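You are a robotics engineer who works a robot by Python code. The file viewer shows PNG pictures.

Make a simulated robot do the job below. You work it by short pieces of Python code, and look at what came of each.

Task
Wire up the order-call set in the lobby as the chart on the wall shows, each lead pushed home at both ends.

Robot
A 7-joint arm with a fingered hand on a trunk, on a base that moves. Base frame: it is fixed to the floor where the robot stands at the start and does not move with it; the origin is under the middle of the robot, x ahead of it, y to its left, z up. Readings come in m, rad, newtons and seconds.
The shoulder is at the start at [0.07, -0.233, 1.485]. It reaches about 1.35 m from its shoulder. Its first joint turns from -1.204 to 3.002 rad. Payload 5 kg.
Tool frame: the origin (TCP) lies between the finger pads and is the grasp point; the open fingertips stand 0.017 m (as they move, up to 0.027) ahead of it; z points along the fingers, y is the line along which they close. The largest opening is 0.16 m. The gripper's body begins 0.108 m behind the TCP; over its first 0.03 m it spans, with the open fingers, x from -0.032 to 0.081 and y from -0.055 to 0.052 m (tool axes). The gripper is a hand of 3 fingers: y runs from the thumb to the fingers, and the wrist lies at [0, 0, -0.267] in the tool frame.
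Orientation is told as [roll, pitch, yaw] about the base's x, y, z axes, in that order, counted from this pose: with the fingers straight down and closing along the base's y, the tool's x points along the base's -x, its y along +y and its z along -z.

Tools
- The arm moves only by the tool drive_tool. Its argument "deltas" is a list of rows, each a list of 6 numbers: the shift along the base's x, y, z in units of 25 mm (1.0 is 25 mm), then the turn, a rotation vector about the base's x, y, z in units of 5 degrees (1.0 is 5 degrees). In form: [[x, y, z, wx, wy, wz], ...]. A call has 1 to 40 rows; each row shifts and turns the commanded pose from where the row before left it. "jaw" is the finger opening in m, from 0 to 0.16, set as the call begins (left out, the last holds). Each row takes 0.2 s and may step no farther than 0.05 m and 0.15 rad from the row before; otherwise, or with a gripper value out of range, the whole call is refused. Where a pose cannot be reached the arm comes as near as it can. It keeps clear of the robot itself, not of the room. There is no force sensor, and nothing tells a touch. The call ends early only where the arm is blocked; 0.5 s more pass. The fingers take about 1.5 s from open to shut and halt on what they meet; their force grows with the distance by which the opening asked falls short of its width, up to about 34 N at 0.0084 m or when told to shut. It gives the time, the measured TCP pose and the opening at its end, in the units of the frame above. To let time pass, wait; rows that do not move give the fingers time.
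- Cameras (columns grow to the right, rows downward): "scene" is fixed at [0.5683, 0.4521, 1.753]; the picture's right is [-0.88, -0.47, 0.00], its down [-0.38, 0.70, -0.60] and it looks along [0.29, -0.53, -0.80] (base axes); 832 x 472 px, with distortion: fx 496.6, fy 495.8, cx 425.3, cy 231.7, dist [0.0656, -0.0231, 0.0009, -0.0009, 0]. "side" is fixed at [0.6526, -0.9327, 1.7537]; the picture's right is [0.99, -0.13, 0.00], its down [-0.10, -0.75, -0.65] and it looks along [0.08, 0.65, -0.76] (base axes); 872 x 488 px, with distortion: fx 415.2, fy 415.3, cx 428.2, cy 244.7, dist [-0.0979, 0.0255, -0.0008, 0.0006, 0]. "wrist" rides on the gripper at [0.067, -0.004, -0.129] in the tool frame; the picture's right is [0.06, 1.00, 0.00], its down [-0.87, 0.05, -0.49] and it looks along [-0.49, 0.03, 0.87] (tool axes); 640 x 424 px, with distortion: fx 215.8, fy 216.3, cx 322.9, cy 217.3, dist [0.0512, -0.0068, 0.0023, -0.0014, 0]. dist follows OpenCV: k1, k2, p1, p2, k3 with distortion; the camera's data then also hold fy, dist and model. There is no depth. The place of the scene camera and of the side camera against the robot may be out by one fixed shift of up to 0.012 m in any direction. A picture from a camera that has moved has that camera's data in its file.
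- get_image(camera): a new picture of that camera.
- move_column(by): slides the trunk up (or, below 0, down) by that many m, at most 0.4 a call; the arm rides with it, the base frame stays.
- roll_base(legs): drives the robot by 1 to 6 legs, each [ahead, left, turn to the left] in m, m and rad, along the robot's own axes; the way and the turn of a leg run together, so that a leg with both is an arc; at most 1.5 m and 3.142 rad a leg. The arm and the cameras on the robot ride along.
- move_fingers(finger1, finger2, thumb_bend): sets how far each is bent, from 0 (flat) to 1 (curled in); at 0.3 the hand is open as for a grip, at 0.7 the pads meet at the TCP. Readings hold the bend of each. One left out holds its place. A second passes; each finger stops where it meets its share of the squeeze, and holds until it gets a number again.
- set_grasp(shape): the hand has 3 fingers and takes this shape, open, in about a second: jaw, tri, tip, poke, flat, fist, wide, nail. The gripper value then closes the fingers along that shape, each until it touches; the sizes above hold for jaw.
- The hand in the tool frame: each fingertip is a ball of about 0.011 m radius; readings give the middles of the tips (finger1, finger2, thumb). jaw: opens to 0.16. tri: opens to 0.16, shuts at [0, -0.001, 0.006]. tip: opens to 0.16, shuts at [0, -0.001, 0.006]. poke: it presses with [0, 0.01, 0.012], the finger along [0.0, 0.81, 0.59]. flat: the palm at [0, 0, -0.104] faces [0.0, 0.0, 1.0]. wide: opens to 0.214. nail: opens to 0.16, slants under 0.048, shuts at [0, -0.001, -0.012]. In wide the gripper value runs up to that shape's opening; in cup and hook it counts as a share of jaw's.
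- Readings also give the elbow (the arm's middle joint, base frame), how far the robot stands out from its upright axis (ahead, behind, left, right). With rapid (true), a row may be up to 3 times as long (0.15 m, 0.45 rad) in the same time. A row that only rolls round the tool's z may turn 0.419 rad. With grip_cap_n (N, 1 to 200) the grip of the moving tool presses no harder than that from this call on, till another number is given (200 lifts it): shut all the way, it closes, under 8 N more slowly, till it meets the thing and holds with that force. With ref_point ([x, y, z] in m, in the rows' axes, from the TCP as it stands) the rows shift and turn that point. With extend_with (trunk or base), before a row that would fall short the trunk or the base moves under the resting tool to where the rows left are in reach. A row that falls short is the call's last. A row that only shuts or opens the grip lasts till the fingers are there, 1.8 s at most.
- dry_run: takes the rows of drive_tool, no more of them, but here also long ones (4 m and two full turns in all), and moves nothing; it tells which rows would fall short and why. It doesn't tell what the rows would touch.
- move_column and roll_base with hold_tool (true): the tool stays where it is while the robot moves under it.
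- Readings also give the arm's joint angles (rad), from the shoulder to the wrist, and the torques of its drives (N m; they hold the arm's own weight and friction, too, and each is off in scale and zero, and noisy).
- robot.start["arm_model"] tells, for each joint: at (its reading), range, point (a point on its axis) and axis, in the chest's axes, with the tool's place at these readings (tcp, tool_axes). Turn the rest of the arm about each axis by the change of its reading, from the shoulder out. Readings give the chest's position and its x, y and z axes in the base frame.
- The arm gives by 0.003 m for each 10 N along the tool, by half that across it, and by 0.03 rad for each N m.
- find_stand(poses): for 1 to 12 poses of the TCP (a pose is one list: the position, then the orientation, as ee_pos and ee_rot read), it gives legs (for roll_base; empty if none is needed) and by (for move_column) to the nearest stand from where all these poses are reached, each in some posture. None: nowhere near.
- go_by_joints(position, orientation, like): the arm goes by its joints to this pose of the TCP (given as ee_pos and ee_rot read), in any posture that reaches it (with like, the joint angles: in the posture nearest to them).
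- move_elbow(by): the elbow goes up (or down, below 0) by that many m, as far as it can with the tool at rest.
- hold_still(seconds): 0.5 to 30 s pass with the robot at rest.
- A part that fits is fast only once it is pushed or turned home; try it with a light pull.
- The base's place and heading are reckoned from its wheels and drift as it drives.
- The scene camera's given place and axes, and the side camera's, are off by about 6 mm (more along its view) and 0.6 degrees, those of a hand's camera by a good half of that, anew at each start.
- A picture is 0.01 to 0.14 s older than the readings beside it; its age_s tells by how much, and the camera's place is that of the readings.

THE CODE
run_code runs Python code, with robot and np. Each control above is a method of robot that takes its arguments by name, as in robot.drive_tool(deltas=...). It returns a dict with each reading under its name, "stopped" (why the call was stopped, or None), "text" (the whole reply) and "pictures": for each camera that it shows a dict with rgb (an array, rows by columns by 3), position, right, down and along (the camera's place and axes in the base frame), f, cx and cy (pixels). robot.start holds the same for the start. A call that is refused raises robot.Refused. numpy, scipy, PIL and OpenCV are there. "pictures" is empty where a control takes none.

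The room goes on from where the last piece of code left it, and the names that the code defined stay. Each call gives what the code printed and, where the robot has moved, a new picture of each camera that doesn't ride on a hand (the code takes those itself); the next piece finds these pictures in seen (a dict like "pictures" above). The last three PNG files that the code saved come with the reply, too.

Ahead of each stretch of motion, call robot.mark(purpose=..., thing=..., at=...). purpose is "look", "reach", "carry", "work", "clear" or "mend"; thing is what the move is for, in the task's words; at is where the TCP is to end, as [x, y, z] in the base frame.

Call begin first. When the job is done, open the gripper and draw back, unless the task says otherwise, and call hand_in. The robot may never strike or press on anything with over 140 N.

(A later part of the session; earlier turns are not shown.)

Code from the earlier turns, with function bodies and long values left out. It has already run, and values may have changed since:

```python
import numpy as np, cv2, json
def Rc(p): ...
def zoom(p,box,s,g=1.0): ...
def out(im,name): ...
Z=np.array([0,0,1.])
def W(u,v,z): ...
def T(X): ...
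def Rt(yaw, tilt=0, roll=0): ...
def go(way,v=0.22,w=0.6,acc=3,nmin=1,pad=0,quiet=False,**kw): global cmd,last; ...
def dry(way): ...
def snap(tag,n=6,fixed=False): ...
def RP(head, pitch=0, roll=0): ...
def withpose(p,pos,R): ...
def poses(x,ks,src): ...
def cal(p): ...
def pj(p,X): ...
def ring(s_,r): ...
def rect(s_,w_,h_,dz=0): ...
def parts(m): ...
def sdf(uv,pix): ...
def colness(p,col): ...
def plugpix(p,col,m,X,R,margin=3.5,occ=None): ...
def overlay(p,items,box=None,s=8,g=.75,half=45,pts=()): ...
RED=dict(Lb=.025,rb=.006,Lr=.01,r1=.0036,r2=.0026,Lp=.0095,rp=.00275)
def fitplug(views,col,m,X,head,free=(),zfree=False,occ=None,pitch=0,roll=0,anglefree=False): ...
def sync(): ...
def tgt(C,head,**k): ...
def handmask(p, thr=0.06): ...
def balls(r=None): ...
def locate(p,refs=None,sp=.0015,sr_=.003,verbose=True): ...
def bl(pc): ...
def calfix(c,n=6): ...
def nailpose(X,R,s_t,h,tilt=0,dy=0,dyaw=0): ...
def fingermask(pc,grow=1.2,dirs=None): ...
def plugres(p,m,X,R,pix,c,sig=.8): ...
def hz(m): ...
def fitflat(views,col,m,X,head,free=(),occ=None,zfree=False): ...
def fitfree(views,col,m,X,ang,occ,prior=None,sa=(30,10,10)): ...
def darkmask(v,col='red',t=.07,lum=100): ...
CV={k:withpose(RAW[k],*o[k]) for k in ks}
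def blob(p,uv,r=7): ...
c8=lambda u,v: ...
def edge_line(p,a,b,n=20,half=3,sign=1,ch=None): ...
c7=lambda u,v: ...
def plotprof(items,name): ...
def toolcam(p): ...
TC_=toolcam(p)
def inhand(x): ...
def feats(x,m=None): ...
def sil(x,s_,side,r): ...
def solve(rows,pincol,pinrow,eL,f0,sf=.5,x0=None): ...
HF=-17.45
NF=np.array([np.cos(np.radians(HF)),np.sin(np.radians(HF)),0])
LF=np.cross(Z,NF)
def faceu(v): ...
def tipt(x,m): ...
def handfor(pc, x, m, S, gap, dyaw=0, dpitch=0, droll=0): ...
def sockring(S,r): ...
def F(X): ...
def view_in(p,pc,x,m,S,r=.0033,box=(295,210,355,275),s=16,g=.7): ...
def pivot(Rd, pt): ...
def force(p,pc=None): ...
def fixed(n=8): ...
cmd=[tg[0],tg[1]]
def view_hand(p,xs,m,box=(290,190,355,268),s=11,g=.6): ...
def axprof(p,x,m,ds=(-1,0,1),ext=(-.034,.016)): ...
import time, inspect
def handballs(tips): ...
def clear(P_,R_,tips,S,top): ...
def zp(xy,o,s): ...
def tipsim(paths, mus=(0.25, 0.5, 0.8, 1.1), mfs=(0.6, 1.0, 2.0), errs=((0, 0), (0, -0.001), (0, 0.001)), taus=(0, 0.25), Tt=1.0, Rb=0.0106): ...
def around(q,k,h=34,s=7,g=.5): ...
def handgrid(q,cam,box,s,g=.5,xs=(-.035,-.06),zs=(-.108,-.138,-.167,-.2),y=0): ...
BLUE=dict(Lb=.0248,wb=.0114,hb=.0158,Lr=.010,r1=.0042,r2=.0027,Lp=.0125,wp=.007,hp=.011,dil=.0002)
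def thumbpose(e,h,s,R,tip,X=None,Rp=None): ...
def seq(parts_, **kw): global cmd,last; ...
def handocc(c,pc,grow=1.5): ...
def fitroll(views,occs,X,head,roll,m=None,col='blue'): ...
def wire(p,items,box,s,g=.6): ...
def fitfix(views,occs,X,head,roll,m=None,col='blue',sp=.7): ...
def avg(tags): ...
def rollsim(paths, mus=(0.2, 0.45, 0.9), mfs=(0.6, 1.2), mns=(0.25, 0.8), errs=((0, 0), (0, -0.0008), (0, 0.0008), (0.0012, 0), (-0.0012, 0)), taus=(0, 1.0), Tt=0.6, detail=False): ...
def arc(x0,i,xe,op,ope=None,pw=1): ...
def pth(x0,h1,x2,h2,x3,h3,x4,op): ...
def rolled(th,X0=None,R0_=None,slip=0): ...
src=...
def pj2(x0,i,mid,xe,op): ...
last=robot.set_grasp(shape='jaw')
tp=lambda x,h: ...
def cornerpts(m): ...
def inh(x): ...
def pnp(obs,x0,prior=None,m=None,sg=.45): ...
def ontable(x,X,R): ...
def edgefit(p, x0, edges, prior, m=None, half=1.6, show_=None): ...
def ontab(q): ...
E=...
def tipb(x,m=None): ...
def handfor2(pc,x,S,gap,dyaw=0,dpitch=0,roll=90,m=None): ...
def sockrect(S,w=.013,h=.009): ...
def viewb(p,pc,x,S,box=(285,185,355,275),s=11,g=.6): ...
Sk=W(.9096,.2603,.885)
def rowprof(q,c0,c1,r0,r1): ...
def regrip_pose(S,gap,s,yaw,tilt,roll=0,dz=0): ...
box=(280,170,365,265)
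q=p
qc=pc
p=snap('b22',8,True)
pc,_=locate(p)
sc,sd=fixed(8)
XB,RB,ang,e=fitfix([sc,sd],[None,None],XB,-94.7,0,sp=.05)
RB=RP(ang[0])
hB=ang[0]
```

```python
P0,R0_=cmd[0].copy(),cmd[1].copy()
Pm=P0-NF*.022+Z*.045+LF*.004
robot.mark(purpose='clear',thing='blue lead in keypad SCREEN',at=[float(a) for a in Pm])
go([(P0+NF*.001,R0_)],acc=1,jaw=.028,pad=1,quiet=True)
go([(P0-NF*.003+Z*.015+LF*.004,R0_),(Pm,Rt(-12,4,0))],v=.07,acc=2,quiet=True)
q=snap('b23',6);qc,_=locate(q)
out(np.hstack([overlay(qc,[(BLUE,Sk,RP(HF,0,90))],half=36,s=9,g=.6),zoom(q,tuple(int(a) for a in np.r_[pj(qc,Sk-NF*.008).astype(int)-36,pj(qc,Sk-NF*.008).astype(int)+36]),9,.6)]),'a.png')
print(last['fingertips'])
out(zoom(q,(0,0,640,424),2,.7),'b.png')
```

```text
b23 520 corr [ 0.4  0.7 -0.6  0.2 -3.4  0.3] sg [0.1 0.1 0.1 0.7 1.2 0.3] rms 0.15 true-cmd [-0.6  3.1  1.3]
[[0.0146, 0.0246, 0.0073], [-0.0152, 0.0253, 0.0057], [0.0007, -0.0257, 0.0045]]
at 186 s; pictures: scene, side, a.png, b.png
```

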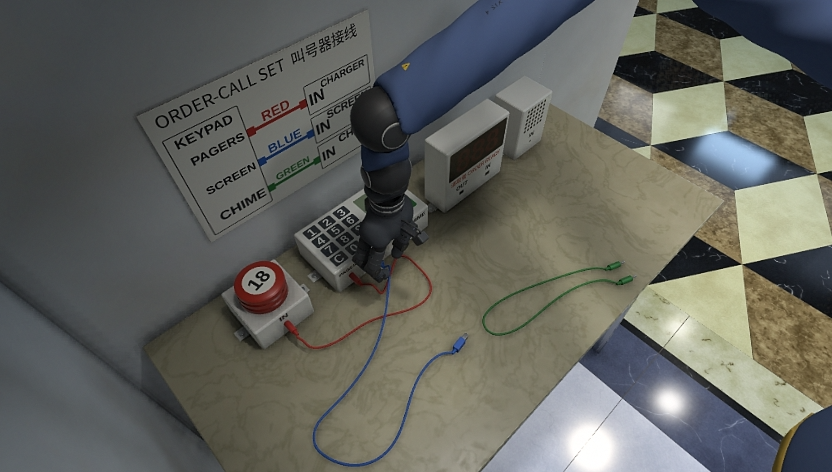

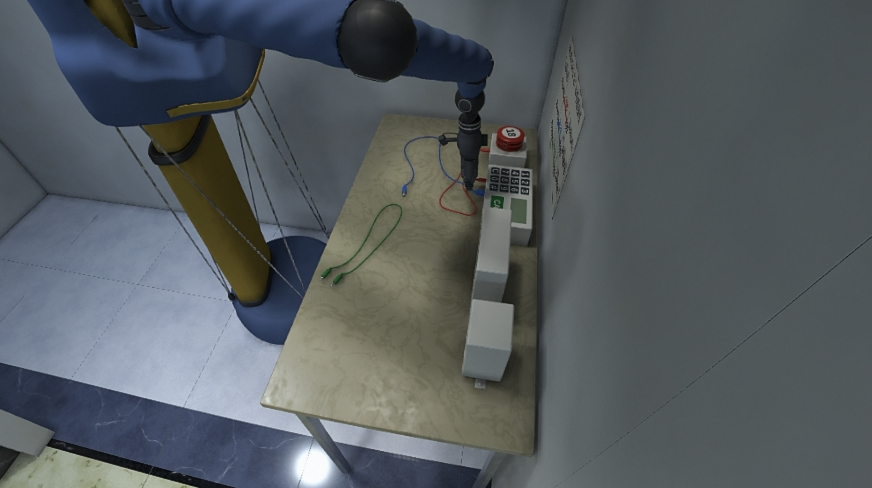

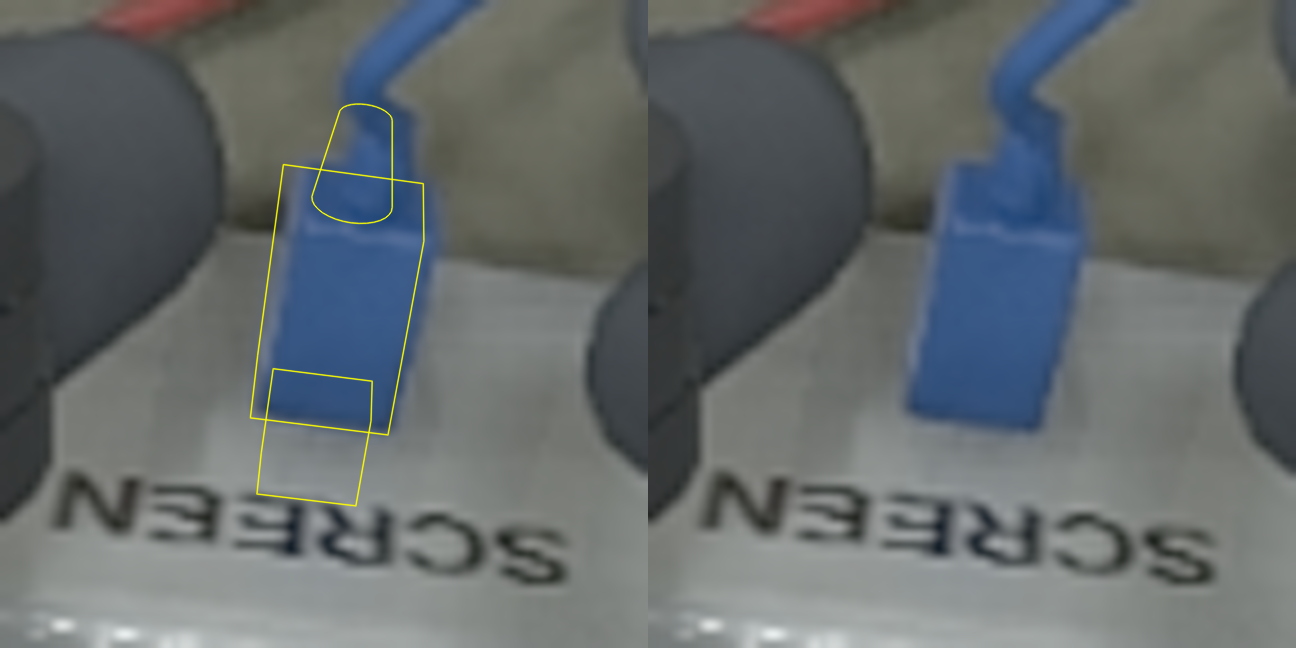

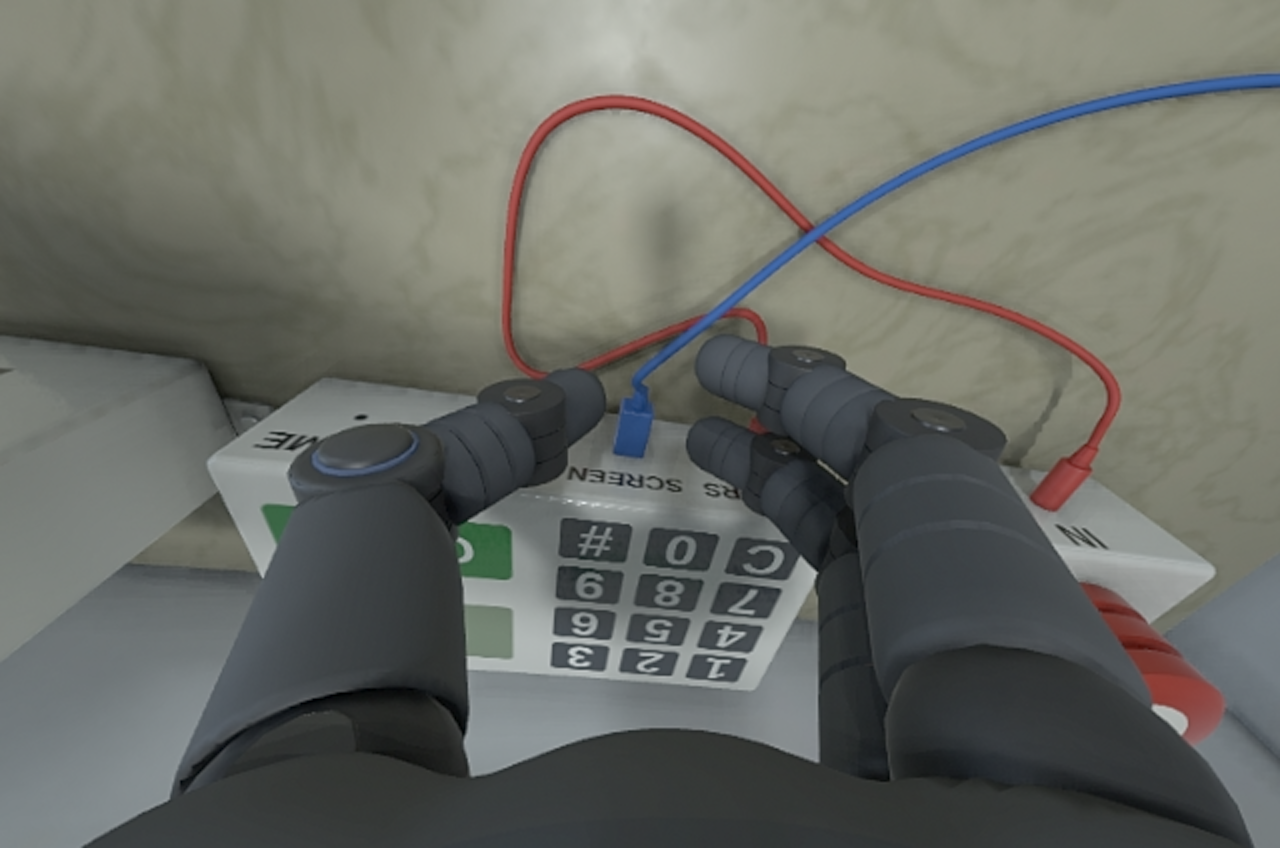

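```python
OFF=np.array([-.0006,.0029,.0008])
tg=nailpose(XB,RB,.0225,.047,3,.004,4.5)
way=[(W(.79,.262,.945),Rt(-38,3)),(W(.69,.268,.925),Rt(-83,3)),tg]
print(dry(way))
robot.mark(purpose='reach',thing='blue lead, second plug',at=[float(a) for a in tg[0]])
go(way,v=.14,w=.6,acc=4,jaw=.015,grip_cap_n=20)
p=snap('c1',8,True);pc,_=locate(p);pc1=pc
X,R,ang,e=fitfix([pc],[fingermask(pc,grow=2.5)],XB,hB,0,sp=.05);print(T(X).round(4),ang,e,((X-XB)@RB*1000).round(1))
out(wire(pc,[(BLUE,X,R)],(275,150,375,250),9),'a.png')
```

```text
every row is in reach
fingertips at the last pose, as now bent (base frame): [[0.737, 0.071, 0.889], [0.734, 0.042, 0.891], [0.685, 0.061, 0.891]]
t 189.1 stop None pos [0.711  0.0579 0.8976] uvz [0.6597 0.2713 0.8976] rot [  0.06  -2.64 -95.23] 
  err mm(uvz) [-0.1  1.8  2. ] deg [ 0.36 -0.09 -0.02] gap 0.0154 bend [0.66, 0.67, 0.66] 
  tips [[0.0147, 0.0181, 0.0058], [-0.015, 0.018, 0.0059], [0.0002, -0.0189, 0.0053]] 
  q [1.485, 0.724, -2.004, 2.086, -1.218, -0.302, 2.99] tau [44.08, 1.65, 11.84, 3.41, -0.06, -0.16, -0.27]
c1 443 corr [-0.3  1.   0.2 -3.3  2.5  0.6] sg [0.2 0.1 0.1 0.6 0.9 0.6] rms 0.19 true-cmd [0.1 2.8 2.2]
[0.6583 0.2498 0.8569] [-98.3   0. ] 0.56 [-0.4  0.8  0. ]
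at 189 s; pictures: scene, side, a.png
```

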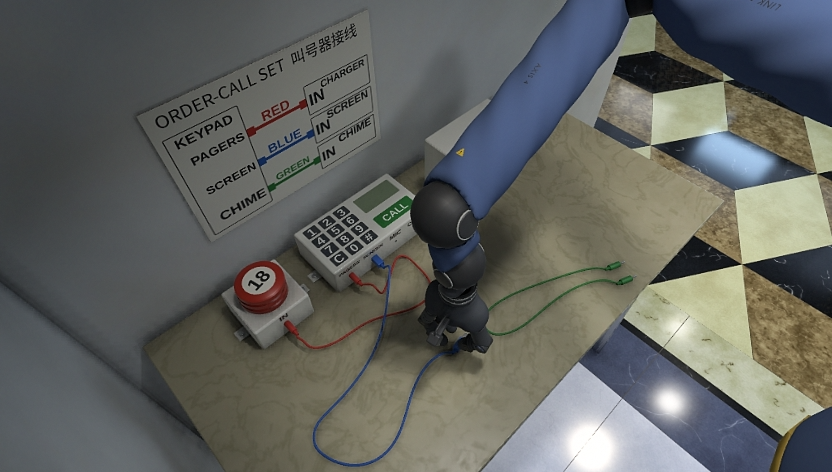

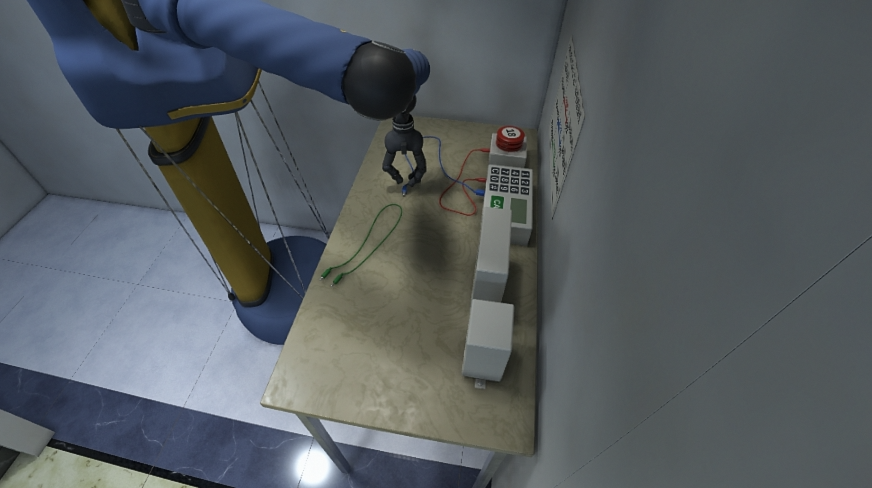

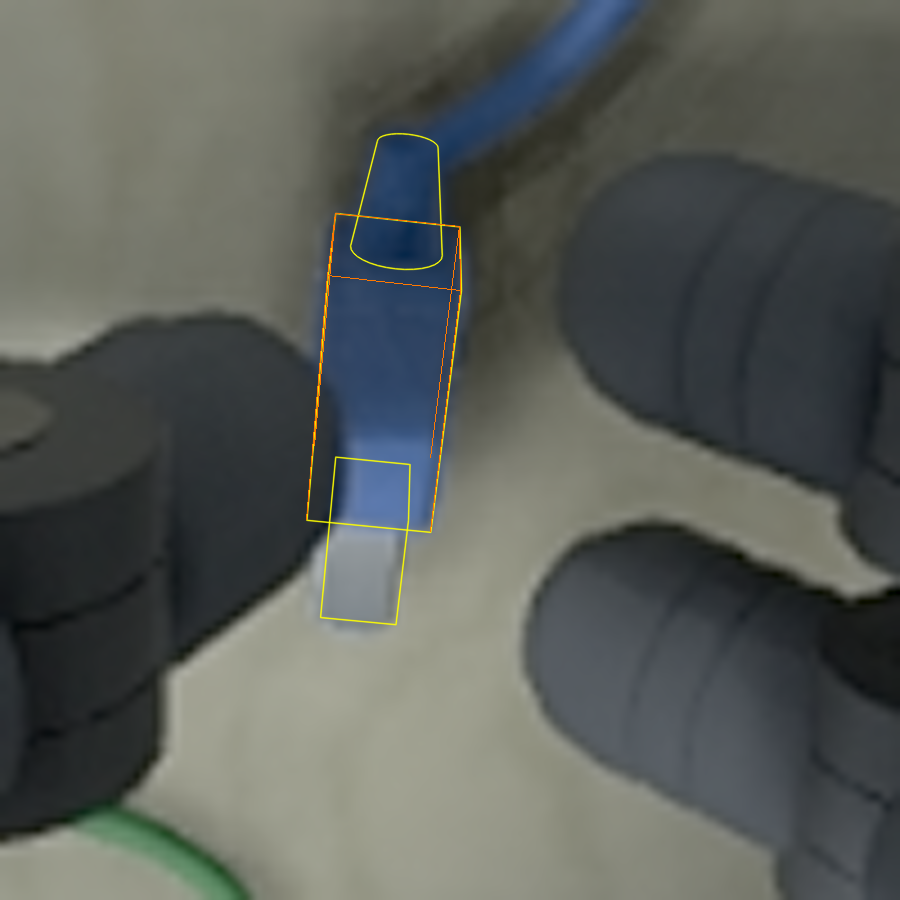

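```python
XB,RB,hB=X,RP(ang[0]),ang[0];OFF=pc['ee']-cmd[0]
Rs=Rt(hB+4.5,3);tip=np.array([0,-.0194,.005])
tp=lambda x,h: thumbpose(-.0058-x/1000,h/1000,.0208,Rs,tip,XB,RB)
print(dry([tp(3.3,30),tp(23,15.1)]))
robot.mark(purpose='work',thing='roll the blue plug flat into the grip',at=[float(a) for a in tp(23,15.1)[0]])
seq([([tp(3.8,35),tp(3.3,30)],.03,2,0)])
p=snap('c2',6);pc,_=locate(p);OFF=(OFF+2*(pc['ee']-cmd[0]))/3
seq([([tp(3.5,25.2)],.010,1,1),([tp(7,24.9),tp(11,23.7)],.012,1,0)])
p=snap('c3',6,True);pc,_=locate(p)
print('thumb',((bl(pc)[2]-XB)@RB*1000).round(1)+[0,5.8,7.5])
out(zoom(p,(275,150,375,260),8,.55),'a.png')
```

```text
every row is in reach
fingertips at the last pose, as now bent (base frame): [[0.716, 0.075, 0.862], [0.714, 0.045, 0.863], [0.678, 0.063, 0.863]]
t 190.5 stop None pos [0.7165 0.0584 0.8825] uvz [0.6648 0.2735 0.8825] rot [ -0.17  -2.46 -94.14] 
  err mm(uvz) [-0.6  2.4  0.3] deg [ 0.55  0.13 -0.35] gap 0.0154 bend [0.66, 0.67, 0.66] 
  tips [[0.0147, 0.0181, 0.0058], [-0.015, 0.018, 0.0059], [0.0002, -0.0189, 0.0053]] 
  q [1.466, 0.717, -2.005, 2.054, -1.203, -0.309, 2.948] tau [44.04, 0.92, 11.69, 3.67, -0.05, -0.23, -0.23]
c2 417 corr [-0.1  0.9  1.6 -3.9  1.2 -1.6] sg [0.1 0.1 0.1 0.7 0.9 0.6] rms 0.22 true-cmd [0.1 3.4 1.9]
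t 192.6 stop None pos [0.7094 0.0601 0.8785] uvz [0.6575 0.2729 0.8785] rot [ -0.17  -2.46 -94.14] 
  err mm(uvz) [-0.4  3.5  2.4] deg [ 0.55  0.13 -0.35] gap 0.0156 bend [0.66, 0.67, 0.66] 
  tips [[0.0147, 0.0181, 0.0058], [-0.015, 0.018, 0.0059], [-0.0002, -0.0199, 0.0052]] 
  q [1.454, 0.717, -2.007, 2.063, -1.199, -0.323, 2.955] tau [43.16, 1.81, 11.27, 2.92, -0.17, -0.42, -0.25]
c3 360 corr [-0.7  0.3 -0.3 -4.3  1.3 -1.5] sg [0.2 0.1 0.2 0.9 1.1 0.8] rms 0.21 true-cmd [-0.1  3.8  2. ]
thumb [-21.3 -11.8  23.6]
at 193 s; pictures: scene, side, a.png
```

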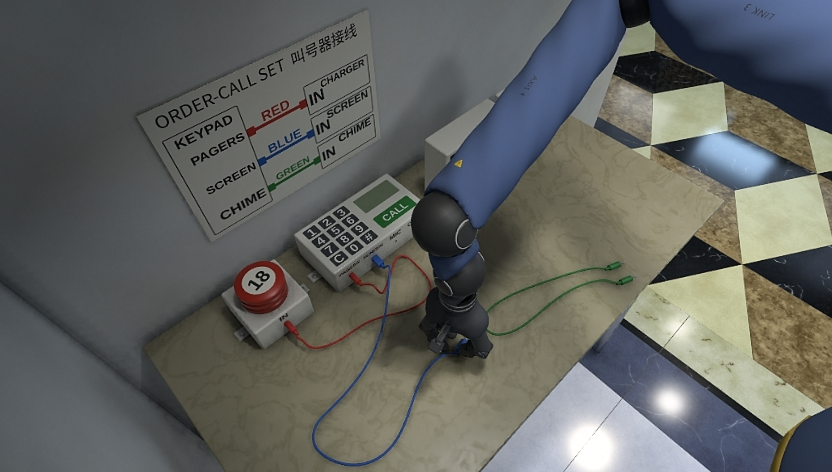

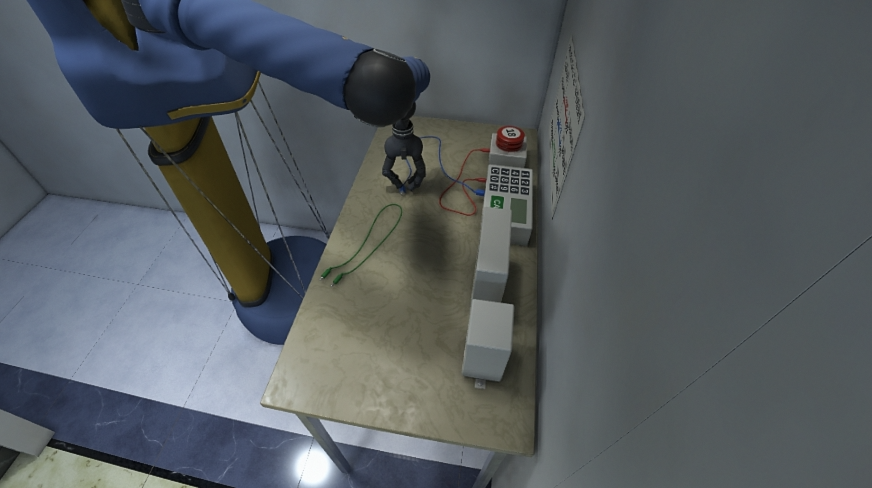

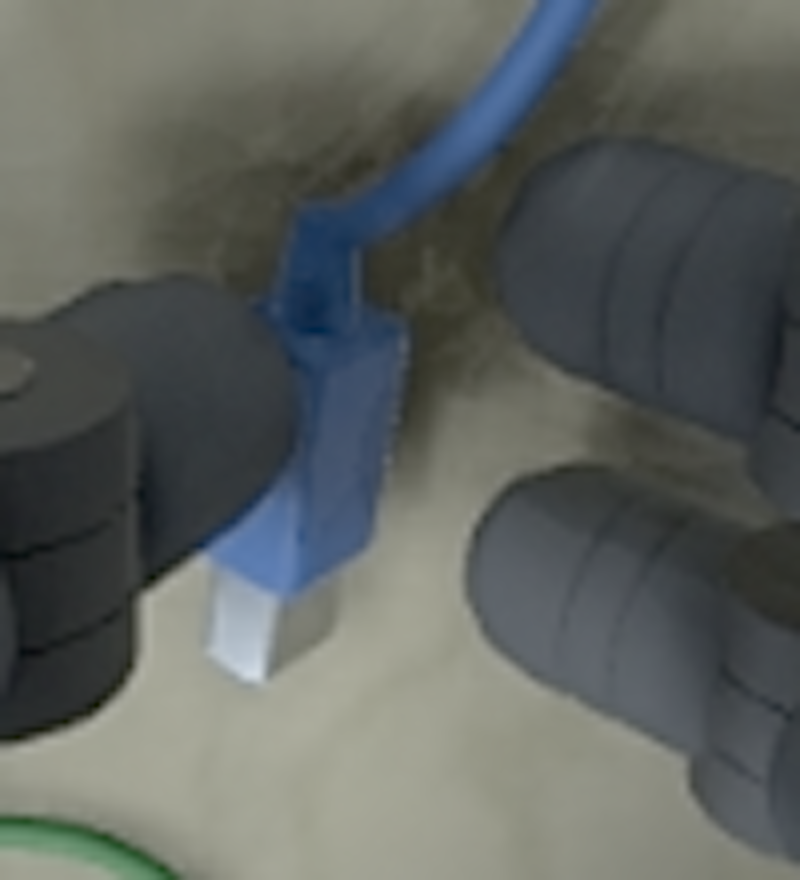

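```python
seq([([tp(14.6,22.0),tp(17.2,20.4),tp(19.5,18.6),tp(21.5,16.6),tp(22.8,15.1)],.012,1,1)])
p=snap('c4',6,True);pc,_=locate(p)
print('thumb',((bl(pc)[2]-XB)@RB*1000).round(1)+[0,5.8,7.5])
out(zoom(p,(275,150,375,260),8,.55),'a.png')
```

```text
t 194.3 stop None pos [0.6979 0.0615 0.8689] uvz [0.6462 0.2708 0.8689] rot [ -0.11  -2.46 -94.19] 
  err mm(uvz) [-0.2  3.3  1.4] deg [ 0.54  0.08 -0.4 ] gap 0.0154 bend [0.66, 0.66, 0.66] 
  tips [[0.0147, 0.0181, 0.0058], [-0.015, 0.018, 0.0059], [0.0, -0.0189, 0.0057]] 
  q [1.436, 0.717, -2.011, 2.073, -1.194, -0.349, 2.965] tau [40.47, 1.95, 10.27, 4.81, 0.26, 0.16, -0.26]
c4 290 corr [-0.6  0.2  0.8 -4.3  0.6 -0.5] sg [0.2 0.1 0.2 1.  1.2 1. ] rms 0.24 true-cmd [0.3 3.4 2.2]
thumb [-21.2 -22.2  14.6]
at 194 s; pictures: scene, side, a.png
```

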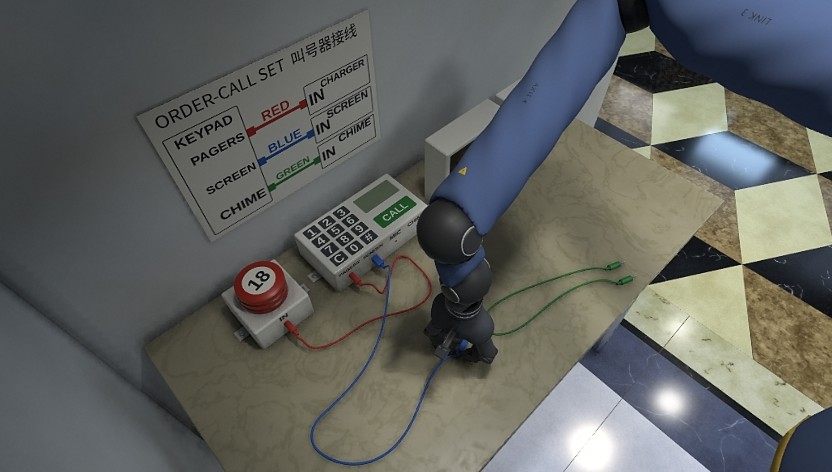

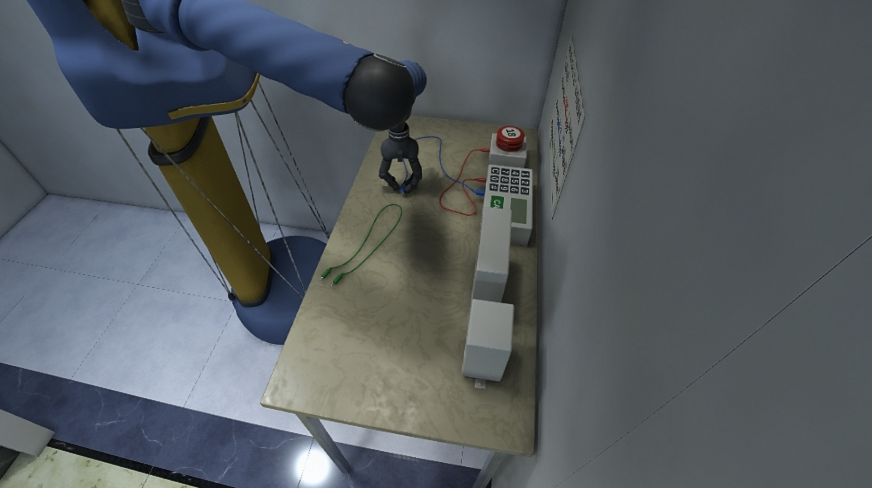

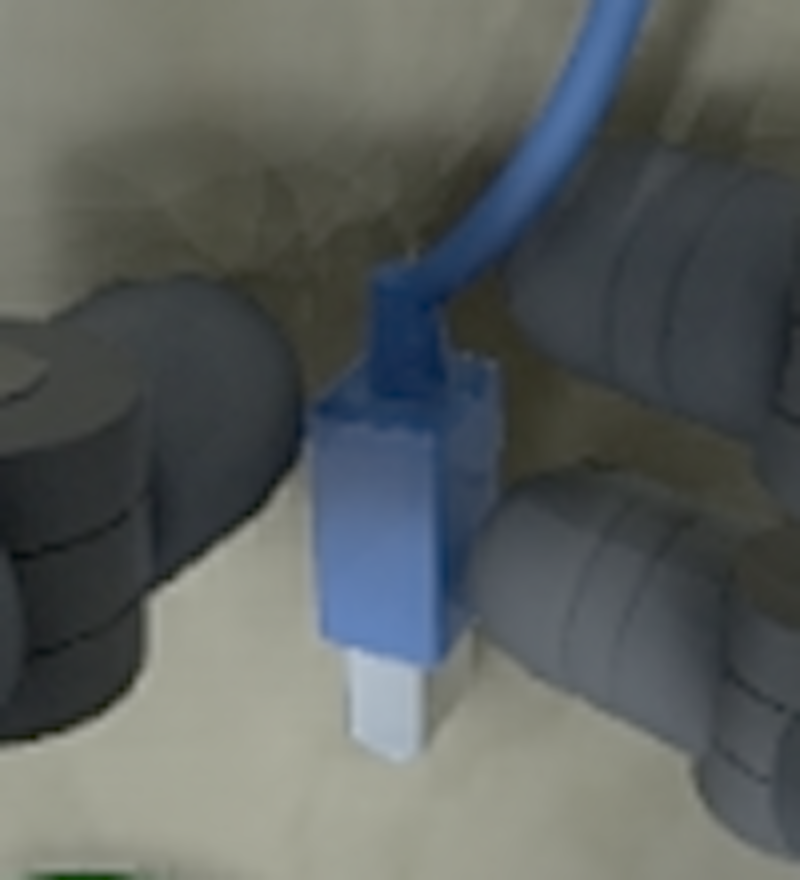

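```python
s3=src.replace('rollsim2','rollsim3').replace('a,b,bv=.0057,.0079,.0005','a,b,bv=.0059,.0076,.0007').replace('for j in(0,1,2)])','for j in(0,1,2,3)])')
s3=s3.replace('bz=np.array([tz,tz-.0139,tz-.0013,tz-.0137])-z','fz_=PP[ip,3,i]+er[:,1]+hz_;fvz=VV[ip,3,i]+hvz;bz=np.array([tz,tz-.0135,fz_,fz_-.012])-z').replace('uz=vz+w*qrx-tvz','uz=vz+w*qrx-np.array([tvz,tvz,fvz,fvz,tvz,tvz,tvz,tvz])')
s3=s3.replace('Nn=np.where(d>0,np.maximum(k*d-cd*(ux*nx+uz*nz),0),0);vt=-ux','Nn=np.where(d>0,np.maximum(4000*d-cd*(ux*nx+uz*nz),0),0);vt=-ux')
exec(s3)
def pp(op,xe,pre=True,dx=0):
    T_=[(3.5,28.5),(3.5,24.9),(7,24.6),(11,23.4),(14.6-dx*.3,21.7),(17.2-dx*.6,20.1),((17.2-dx*.6+xe)/2+.5,17.6),(xe,14.9)]
    return [(x,h,op-(1.1 if pre and h>21 else 0),max(13.6,h-8.7) if pre else h-1.2) for x,h in T_]
paths=[[(x,h,17,h-1.2) for x,h in [(3.5,28.5),(3.5,24.9),(7,24.6),(11,23.4),(14.6,21.7),(17.2,20.1),(19.5,18.3),(21.5,16.4),(23,14.9)]],
 pp(13.5,22,False),pp(11,22,False),pp(11,19,False),pp(13.5,22),pp(13.5,19),pp(11,22),pp(11,19),pp(11,17,dx=2),pp(9,20),pp(11,25)]
t0=time.time()
A_,an=rollsim3(paths,mus=(.35,.5,.7),mfs=(.7,1.,1.6),mns=(.2,),errs=((0,0),(.0008,.0004),(-.0008,-.0004),(-.0008,.0004)),taus=(1.,2.5,5.));print(time.time()-t0)
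```

```text
0 ok 0.50 table [0.36, 0.53, 0.61] pad [0.08, 0.61, 0.81] nail [0.5] err [0.56, 0.22, 0.59, 0.63] tau [0.75, 0.39, 0.36] ang [ 0.  0. 38. 89.] Fmax [ 4. 13.]
1 ok 0.56 table [0.39, 0.58, 0.69] pad [0.17, 0.67, 0.83] nail [0.56] err [0.63, 0.22, 0.7, 0.67] tau [0.75, 0.5, 0.42] ang [ 0.  2. 75. 88.] Fmax [ 4. 15.]
2 ok 0.57 table [0.42, 0.64, 0.67] pad [0.19, 0.69, 0.83] nail [0.57] err [0.7, 0.22, 0.74, 0.63] tau [0.81, 0.5, 0.42] ang [ 1. 10. 64. 77.] Fmax [ 8. 16.]
3 ok 0.62 table [0.42, 0.69, 0.75] pad [0.33, 0.69, 0.83] nail [0.62] err [0.74, 0.22, 0.81, 0.7] tau [0.78, 0.61, 0.47] ang [ 0. 37. 65. 76.] Fmax [ 8. 16.]
4 ok 0.62 table [0.47, 0.69, 0.69] pad [0.31, 0.72, 0.83] nail [0.62] err [0.74, 0.22, 0.78, 0.74] tau [0.86, 0.58, 0.42] ang [ 0.  6. 78. 88.] Fmax [4. 6.]
5 ok 0.69 table [0.56, 0.75, 0.75] pad [0.5, 0.72, 0.83] nail [0.69] err [0.81, 0.22, 0.93, 0.78] tau [0.86, 0.69, 0.5] ang [ 0. 60. 72. 87.] Fmax [5. 9.]
6 ok 0.78 table [0.78, 0.78, 0.78] pad [0.67, 0.83, 0.83] nail [0.78] err [0.89, 0.33, 1.0, 0.89] tau [1.0, 0.75, 0.58] ang [ 5. 68. 78. 79.] Fmax [6. 7.]
7 ok 0.75 table [0.75, 0.75, 0.75] pad [0.58, 0.83, 0.83] nail [0.75] err [0.89, 0.22, 1.0, 0.89] tau [0.92, 0.75, 0.58] ang [ 3. 64. 73. 79.] Fmax [6. 9.]
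8 ok 0.83 table [0.86, 0.83, 0.81] pad [0.72, 0.83, 0.94] nail [0.83] err [0.89, 0.48, 1.0, 0.96] tau [1.0, 0.83, 0.67] ang [ 2. 66. 71. 78.] Fmax [ 7. 11.]
9 ok 0.69 table [0.69, 0.69, 0.69] pad [0.58, 0.75, 0.75] nail [0.69] err [0.89, 0.0, 1.0, 0.89] tau [0.75, 0.75, 0.58] ang [30. 61. 66. 71.] Fmax [ 9. 11.]
10 ok 0.78 table [0.78, 0.78, 0.78] pad [0.67, 0.83, 0.83] nail [0.78] err [0.89, 0.33, 1.0, 0.89] tau [1.0, 0.75, 0.58] ang [ 5. 74. 81. 83.] Fmax [5. 7.]
35.98775625228882
at 194 s; pictures: none, as the robot has not moved
```

```python
tip=np.array([0,-.0169,.005])
def tq(x,h,roll,s=.0208): return thumbpose(-.0058-x/1000,h/1000,s,Rt(hB+4.5,3,roll),tip,XB,RB)
t1=tq(20,34,-3);t2=tq(17,42,-12)
print(dry([t1,t2,tq(3.5,25,-12),tq(14.6,22,-12),tq(23,15.2,0)]))
robot.mark(purpose='mend',thing='blue lead, second plug: take it anew',at=[float(a) for a in t2[0]])
go([t1],v=.05,acc=2,quiet=True)
go([t2],v=.04,w=.3,acc=2,jaw=.010,pad=1)
p=snap('c5',8,True);pc,_=locate(p)
X,R,ang,e=fitfix([pc],[fingermask(pc,grow=2.5)],XB+RB[:,0]*.003-RB[:,1]*.005,hB+4,0,sp=.05);print(T(X).round(4),ang,e,((X-XB)@RB*1000).round(1))
out(wire(pc,[(BLUE,X,R)],(275,150,375,250),9),'a.png')
```

```text
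every row is in reach
fingertips at the last pose, as now bent (base frame): [[0.713, 0.075, 0.862], [0.711, 0.045, 0.863], [0.675, 0.063, 0.864]]
t 196.4 stop None pos [0.7006 0.0607 0.8919] uvz [0.649  0.2708 0.8919] rot [-11.92  -2.64 -93.16] 
  err mm(uvz) [-1.3  2.8  1.1] deg [ 0.29 -0.11  0.02] gap 0.01 bend [0.68, 0.68, 0.67] 
  tips [[0.0154, 0.0149, 0.0059], [-0.0149, 0.0148, 0.0065], [0.0, -0.0156, 0.0054]] 
  q [1.473, 0.695, -1.983, 1.972, -1.26, -0.066, 2.887] tau [45.96, 1.08, 11.87, 2.58, -0.41, 0.09, -0.24]
c5 357 corr [ 0.6  0.4  0.8 -1.5  1.5 -0.9] sg [0.2 0.1 0.2 1.  1.3 0.9] rms 0.18 true-cmd [0.2 3.4 2. ]
[0.655  0.2481 0.8569] [-86.9   0. ] 0.7 [ 1.1 -3.6  0. ]
at 196 s; pictures: scene, side, a.png
```

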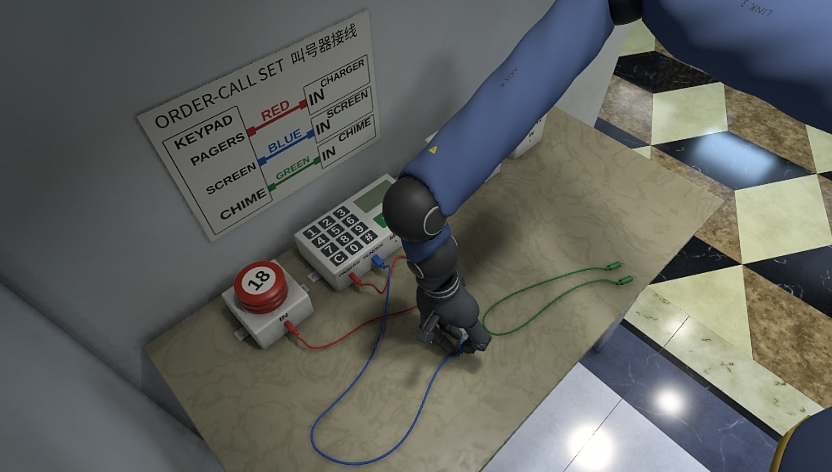

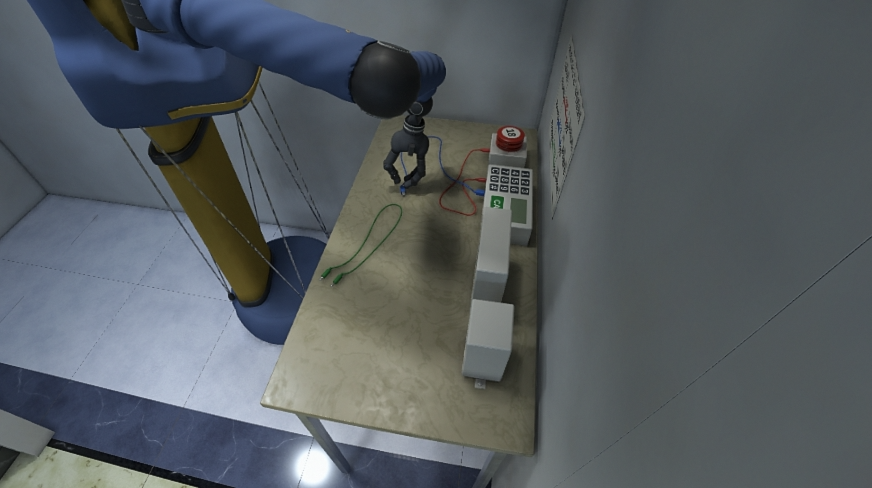

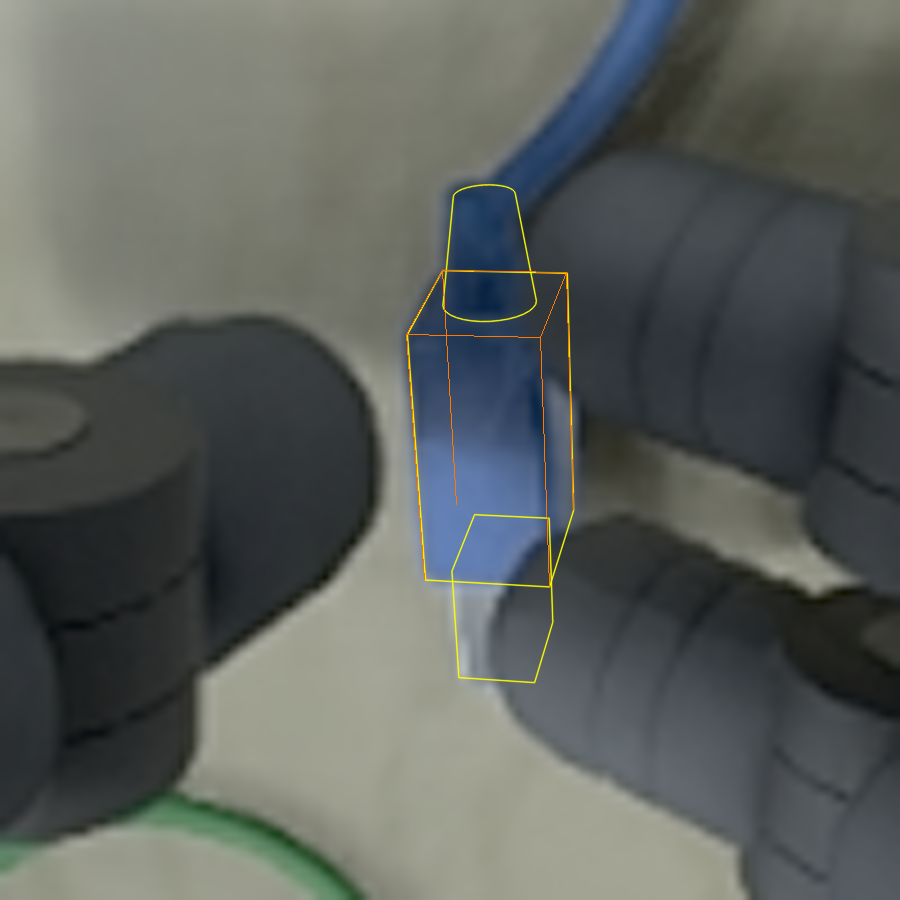

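```python
sdc=withpose(p['side'],CV['side']['position'],Rc(CV['side']))
X2,R2,ang2,e=fitfix([pc,sdc],[fingermask(pc,grow=2.5),None],X,ang[0],0,sp=.05);print(T(X2).round(4),ang2,e)
XB,hB=X,(ang[0]+ang2[0])/2;RB=RP(hB);OFF=np.array([.0001,.0034,.0019]);tip=np.array([0,-.0166,.0052])
robot.mark(purpose='work',thing='roll the blue plug flat into the grip',at=[float(a) for a in tq(23,15.2,0)[0]])
seq([([tq(4.5,37,-12),tq(3.4,30,-12)],.03,2,0),([tq(3.5,25.1,-12)],.010,1,1),([tq(7,24.8,-12),tq(11,23.6,-12),tq(13.5,22.4,-12)],.012,1,0)])
p=snap('c6',6,True);pc,_=locate(p)
print([((c-XB)@RB*1000).round(1)+[0,5.8,7.5] for c in bl(pc)])
out(zoom(p,(275,150,375,260),8,.55),'a.png')
```

```text
[0.655  0.2481 0.8569] [-86.8  -0. ] 0.84
t 199.5 stop None pos [0.6946 0.0583 0.8736] uvz [0.644  0.2667 0.8736] rot [-12.09  -2.69 -82.1 ] 
  err mm(uvz) [-2.   1.7  2.1] deg [ 0.23  0.11 -0.38] gap 0.0101 bend [0.68, 0.68, 0.67] 
  tips [[0.0154, 0.0149, 0.0059], [-0.0149, 0.0148, 0.0065], [0.0004, -0.018, 0.0051]] 
  q [1.466, 0.661, -2.023, 1.962, -1.253, -0.099, 2.717] tau [45.61, 0.73, 11.24, 2.23, -0.08, -0.3, -0.31]
c6 412 corr [ 1.2  1.1 -0.2 -1.3  0.6  0.9] sg [0.1 0.1 0.1 0.7 1.  0.8] rms 0.16 true-cmd [-0.2  3.3  1.9]
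[array([-38.4,  15.4,  14.4]), array([-8.2, 17.7, 15.3]), array([-21.2, -15.2,  22.8])]
at 200 s; pictures: scene, side, a.png
```

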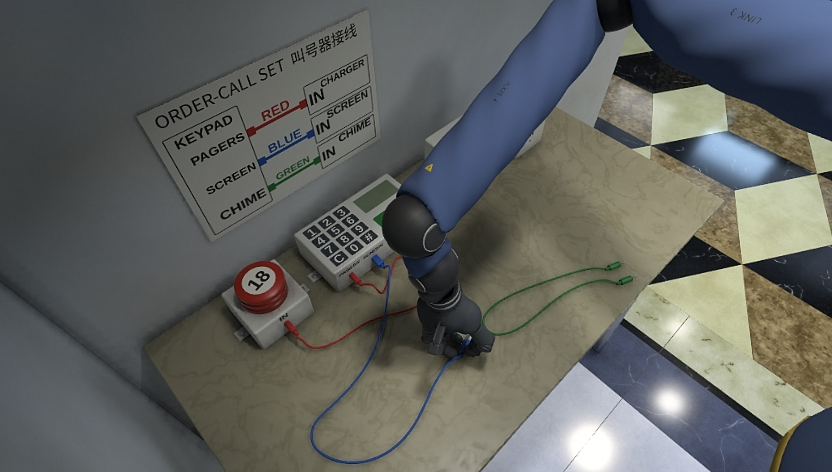

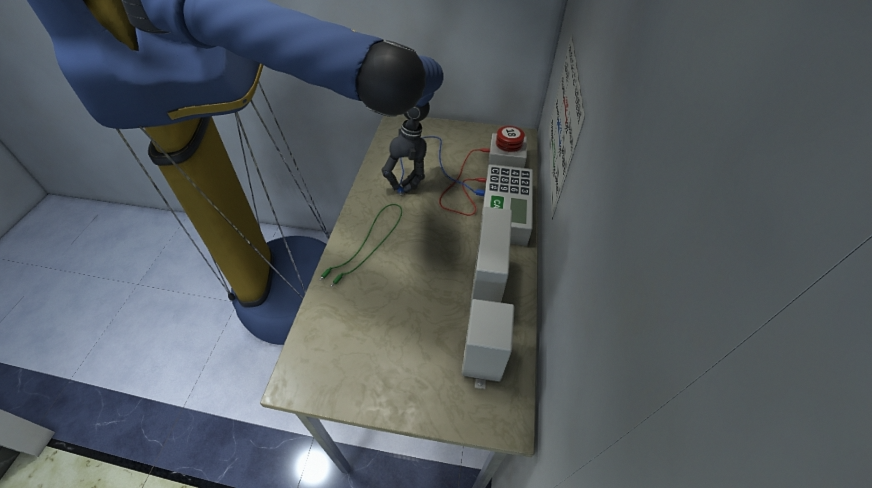

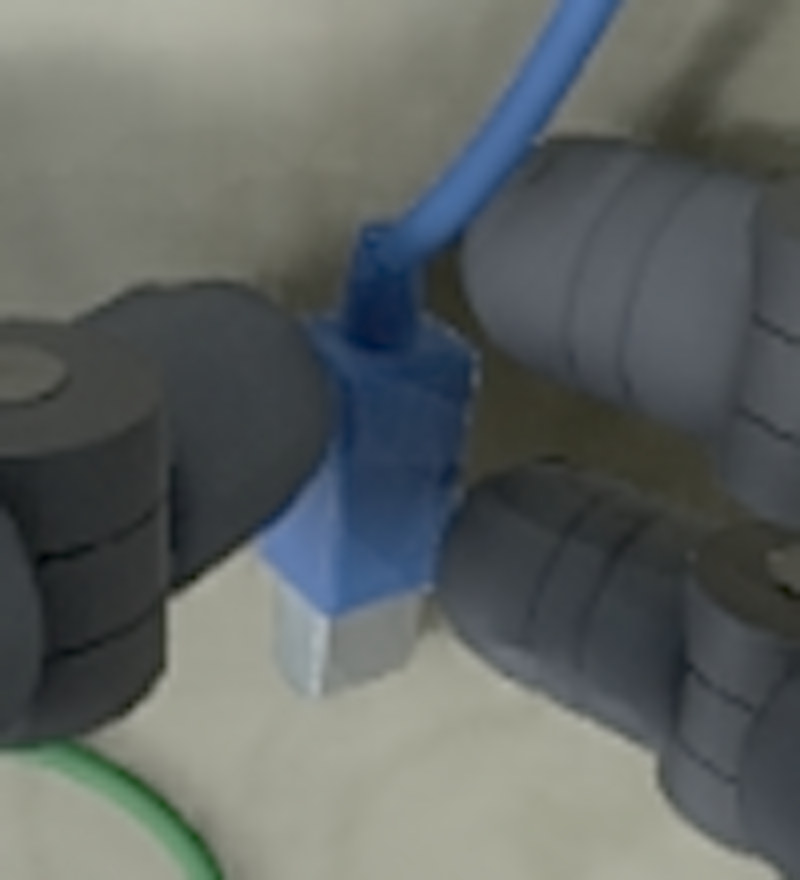

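```python
global_w=None
seq([([tq(15.3,21.3,-11),tq(17.3,19.9,-8.5),tq(20.3,17.6,-4.3),tq(23.3,15.2,0)],.007,1,1)])
p=snap('c7',6,True);pc,_=locate(p)
print([((c-XB)@RB*1000).round(1)+[0,5.8,7.5] for c in bl(pc)])
out(zoom(p,(275,150,375,260),8,.55),'a.png')
```

```text
t 201.9 stop None pos [0.6844 0.0586 0.8704] uvz [0.6342 0.2639 0.8704] rot [ -0.06  -2.92 -82.51] 
  err mm(uvz) [-2.   2.6  2.5] deg [ 0.07  0.07 -0.16] gap 0.0087 bend [0.68, 0.67, 0.68] 
  tips [[0.0154, 0.0149, 0.0059], [-0.0151, 0.0156, 0.0066], [0.0, -0.017, 0.0047]] 
  q [1.447, 0.724, -2.037, 2.107, -1.185, -0.375, 2.782] tau [43.16, 2.37, 10.74, 4.45, -0.18, -0.34, -0.23]
c7 396 corr [ 1.  -0.5 -0.4  0.1 -1.3  0.2] sg [0.1 0.1 0.2 0.7 0.6 0.7] rms 0.18 true-cmd [-0.2  2.7  2.1]
[array([-37.8,   6.6,  13.9]), array([-7.5,  9.7, 14.8]), array([-20.1, -24. ,  15.9])]
at 202 s; pictures: scene, side, a.png
```

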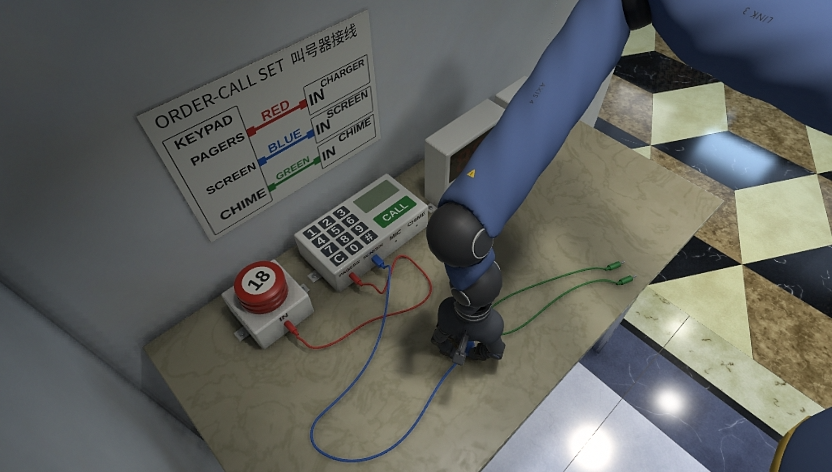

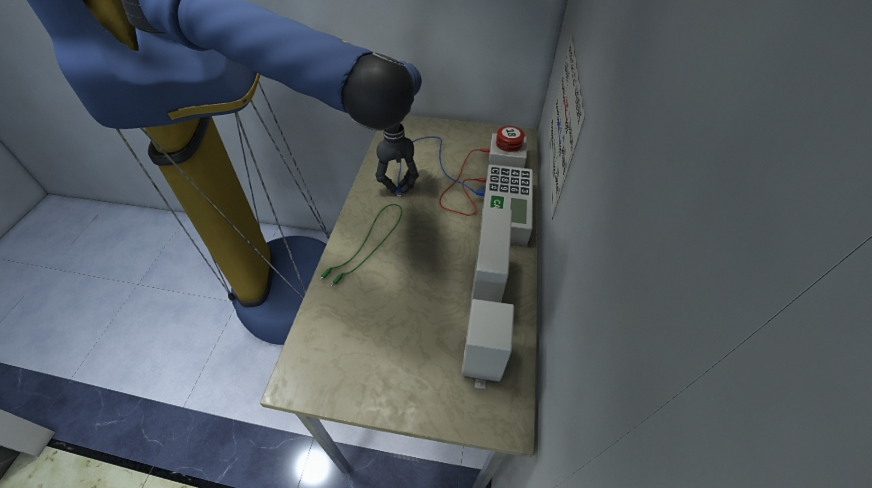

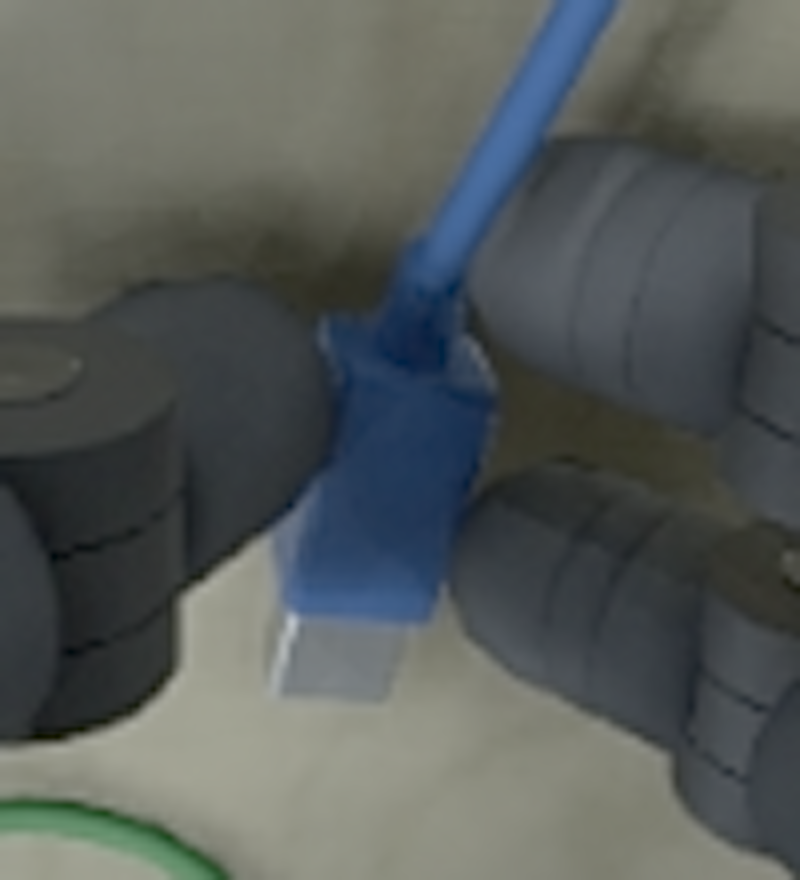

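```python
import inspect
print(E,RED,BLUE)
p=snap('c7b');pc,x=locate(p)
X,R=inh([21.5,-2.5,12,-10,3,78])
im=overlay(TC_|{'f32':p['f32']},[(BLUE,X,R)],box=(280,170,370,290),s=8,g=.6)
out(np.hstack([im,zoom(p,(280,170,370,290),8,.6)]),'a.png')
out(zoom(p,(0,0,640,424),2,.7),'b.png')
```

```text
[('fQ', 'fP', 0.12, 0.85), ('rQ', 'rP', 0.2, 0.85), ('rP', 'fP', 0.08, 0.35), ('fQ', 'rQ', 0.08, 0.35), ('bP', 'tP', 0.4, 0.9), ('tQ', 'tP', 0.15, 0.85), ('fL', 'fQ', 0.15, 0.85), ('bL', 'tL', 0.45, 0.9)] {'Lb': 0.0248, 'rb': 0.0057, 'Lr': 0.01, 'r1': 0.0042, 'r2': 0.0027, 'Lp': 0.0093, 'rp': 0.00275, 'dil': 0.00035} {'Lb': 0.0248, 'wb': 0.0118, 'hb': 0.015, 'Lr': 0.01, 'r1': 0.0042, 'r2': 0.0027, 'Lp': 0.012, 'wp': 0.0075, 'hp': 0.0112, 'dil': 0.0002}
c7b 396 corr [ 1.  -0.5 -0.4  0.2 -1.2  0. ] sg [0.1 0.1 0.2 0.8 0.6 0.7] rms 0.18 true-cmd [-0.1  2.6  2.1]
at 202 s; pictures: a.png, b.png
```

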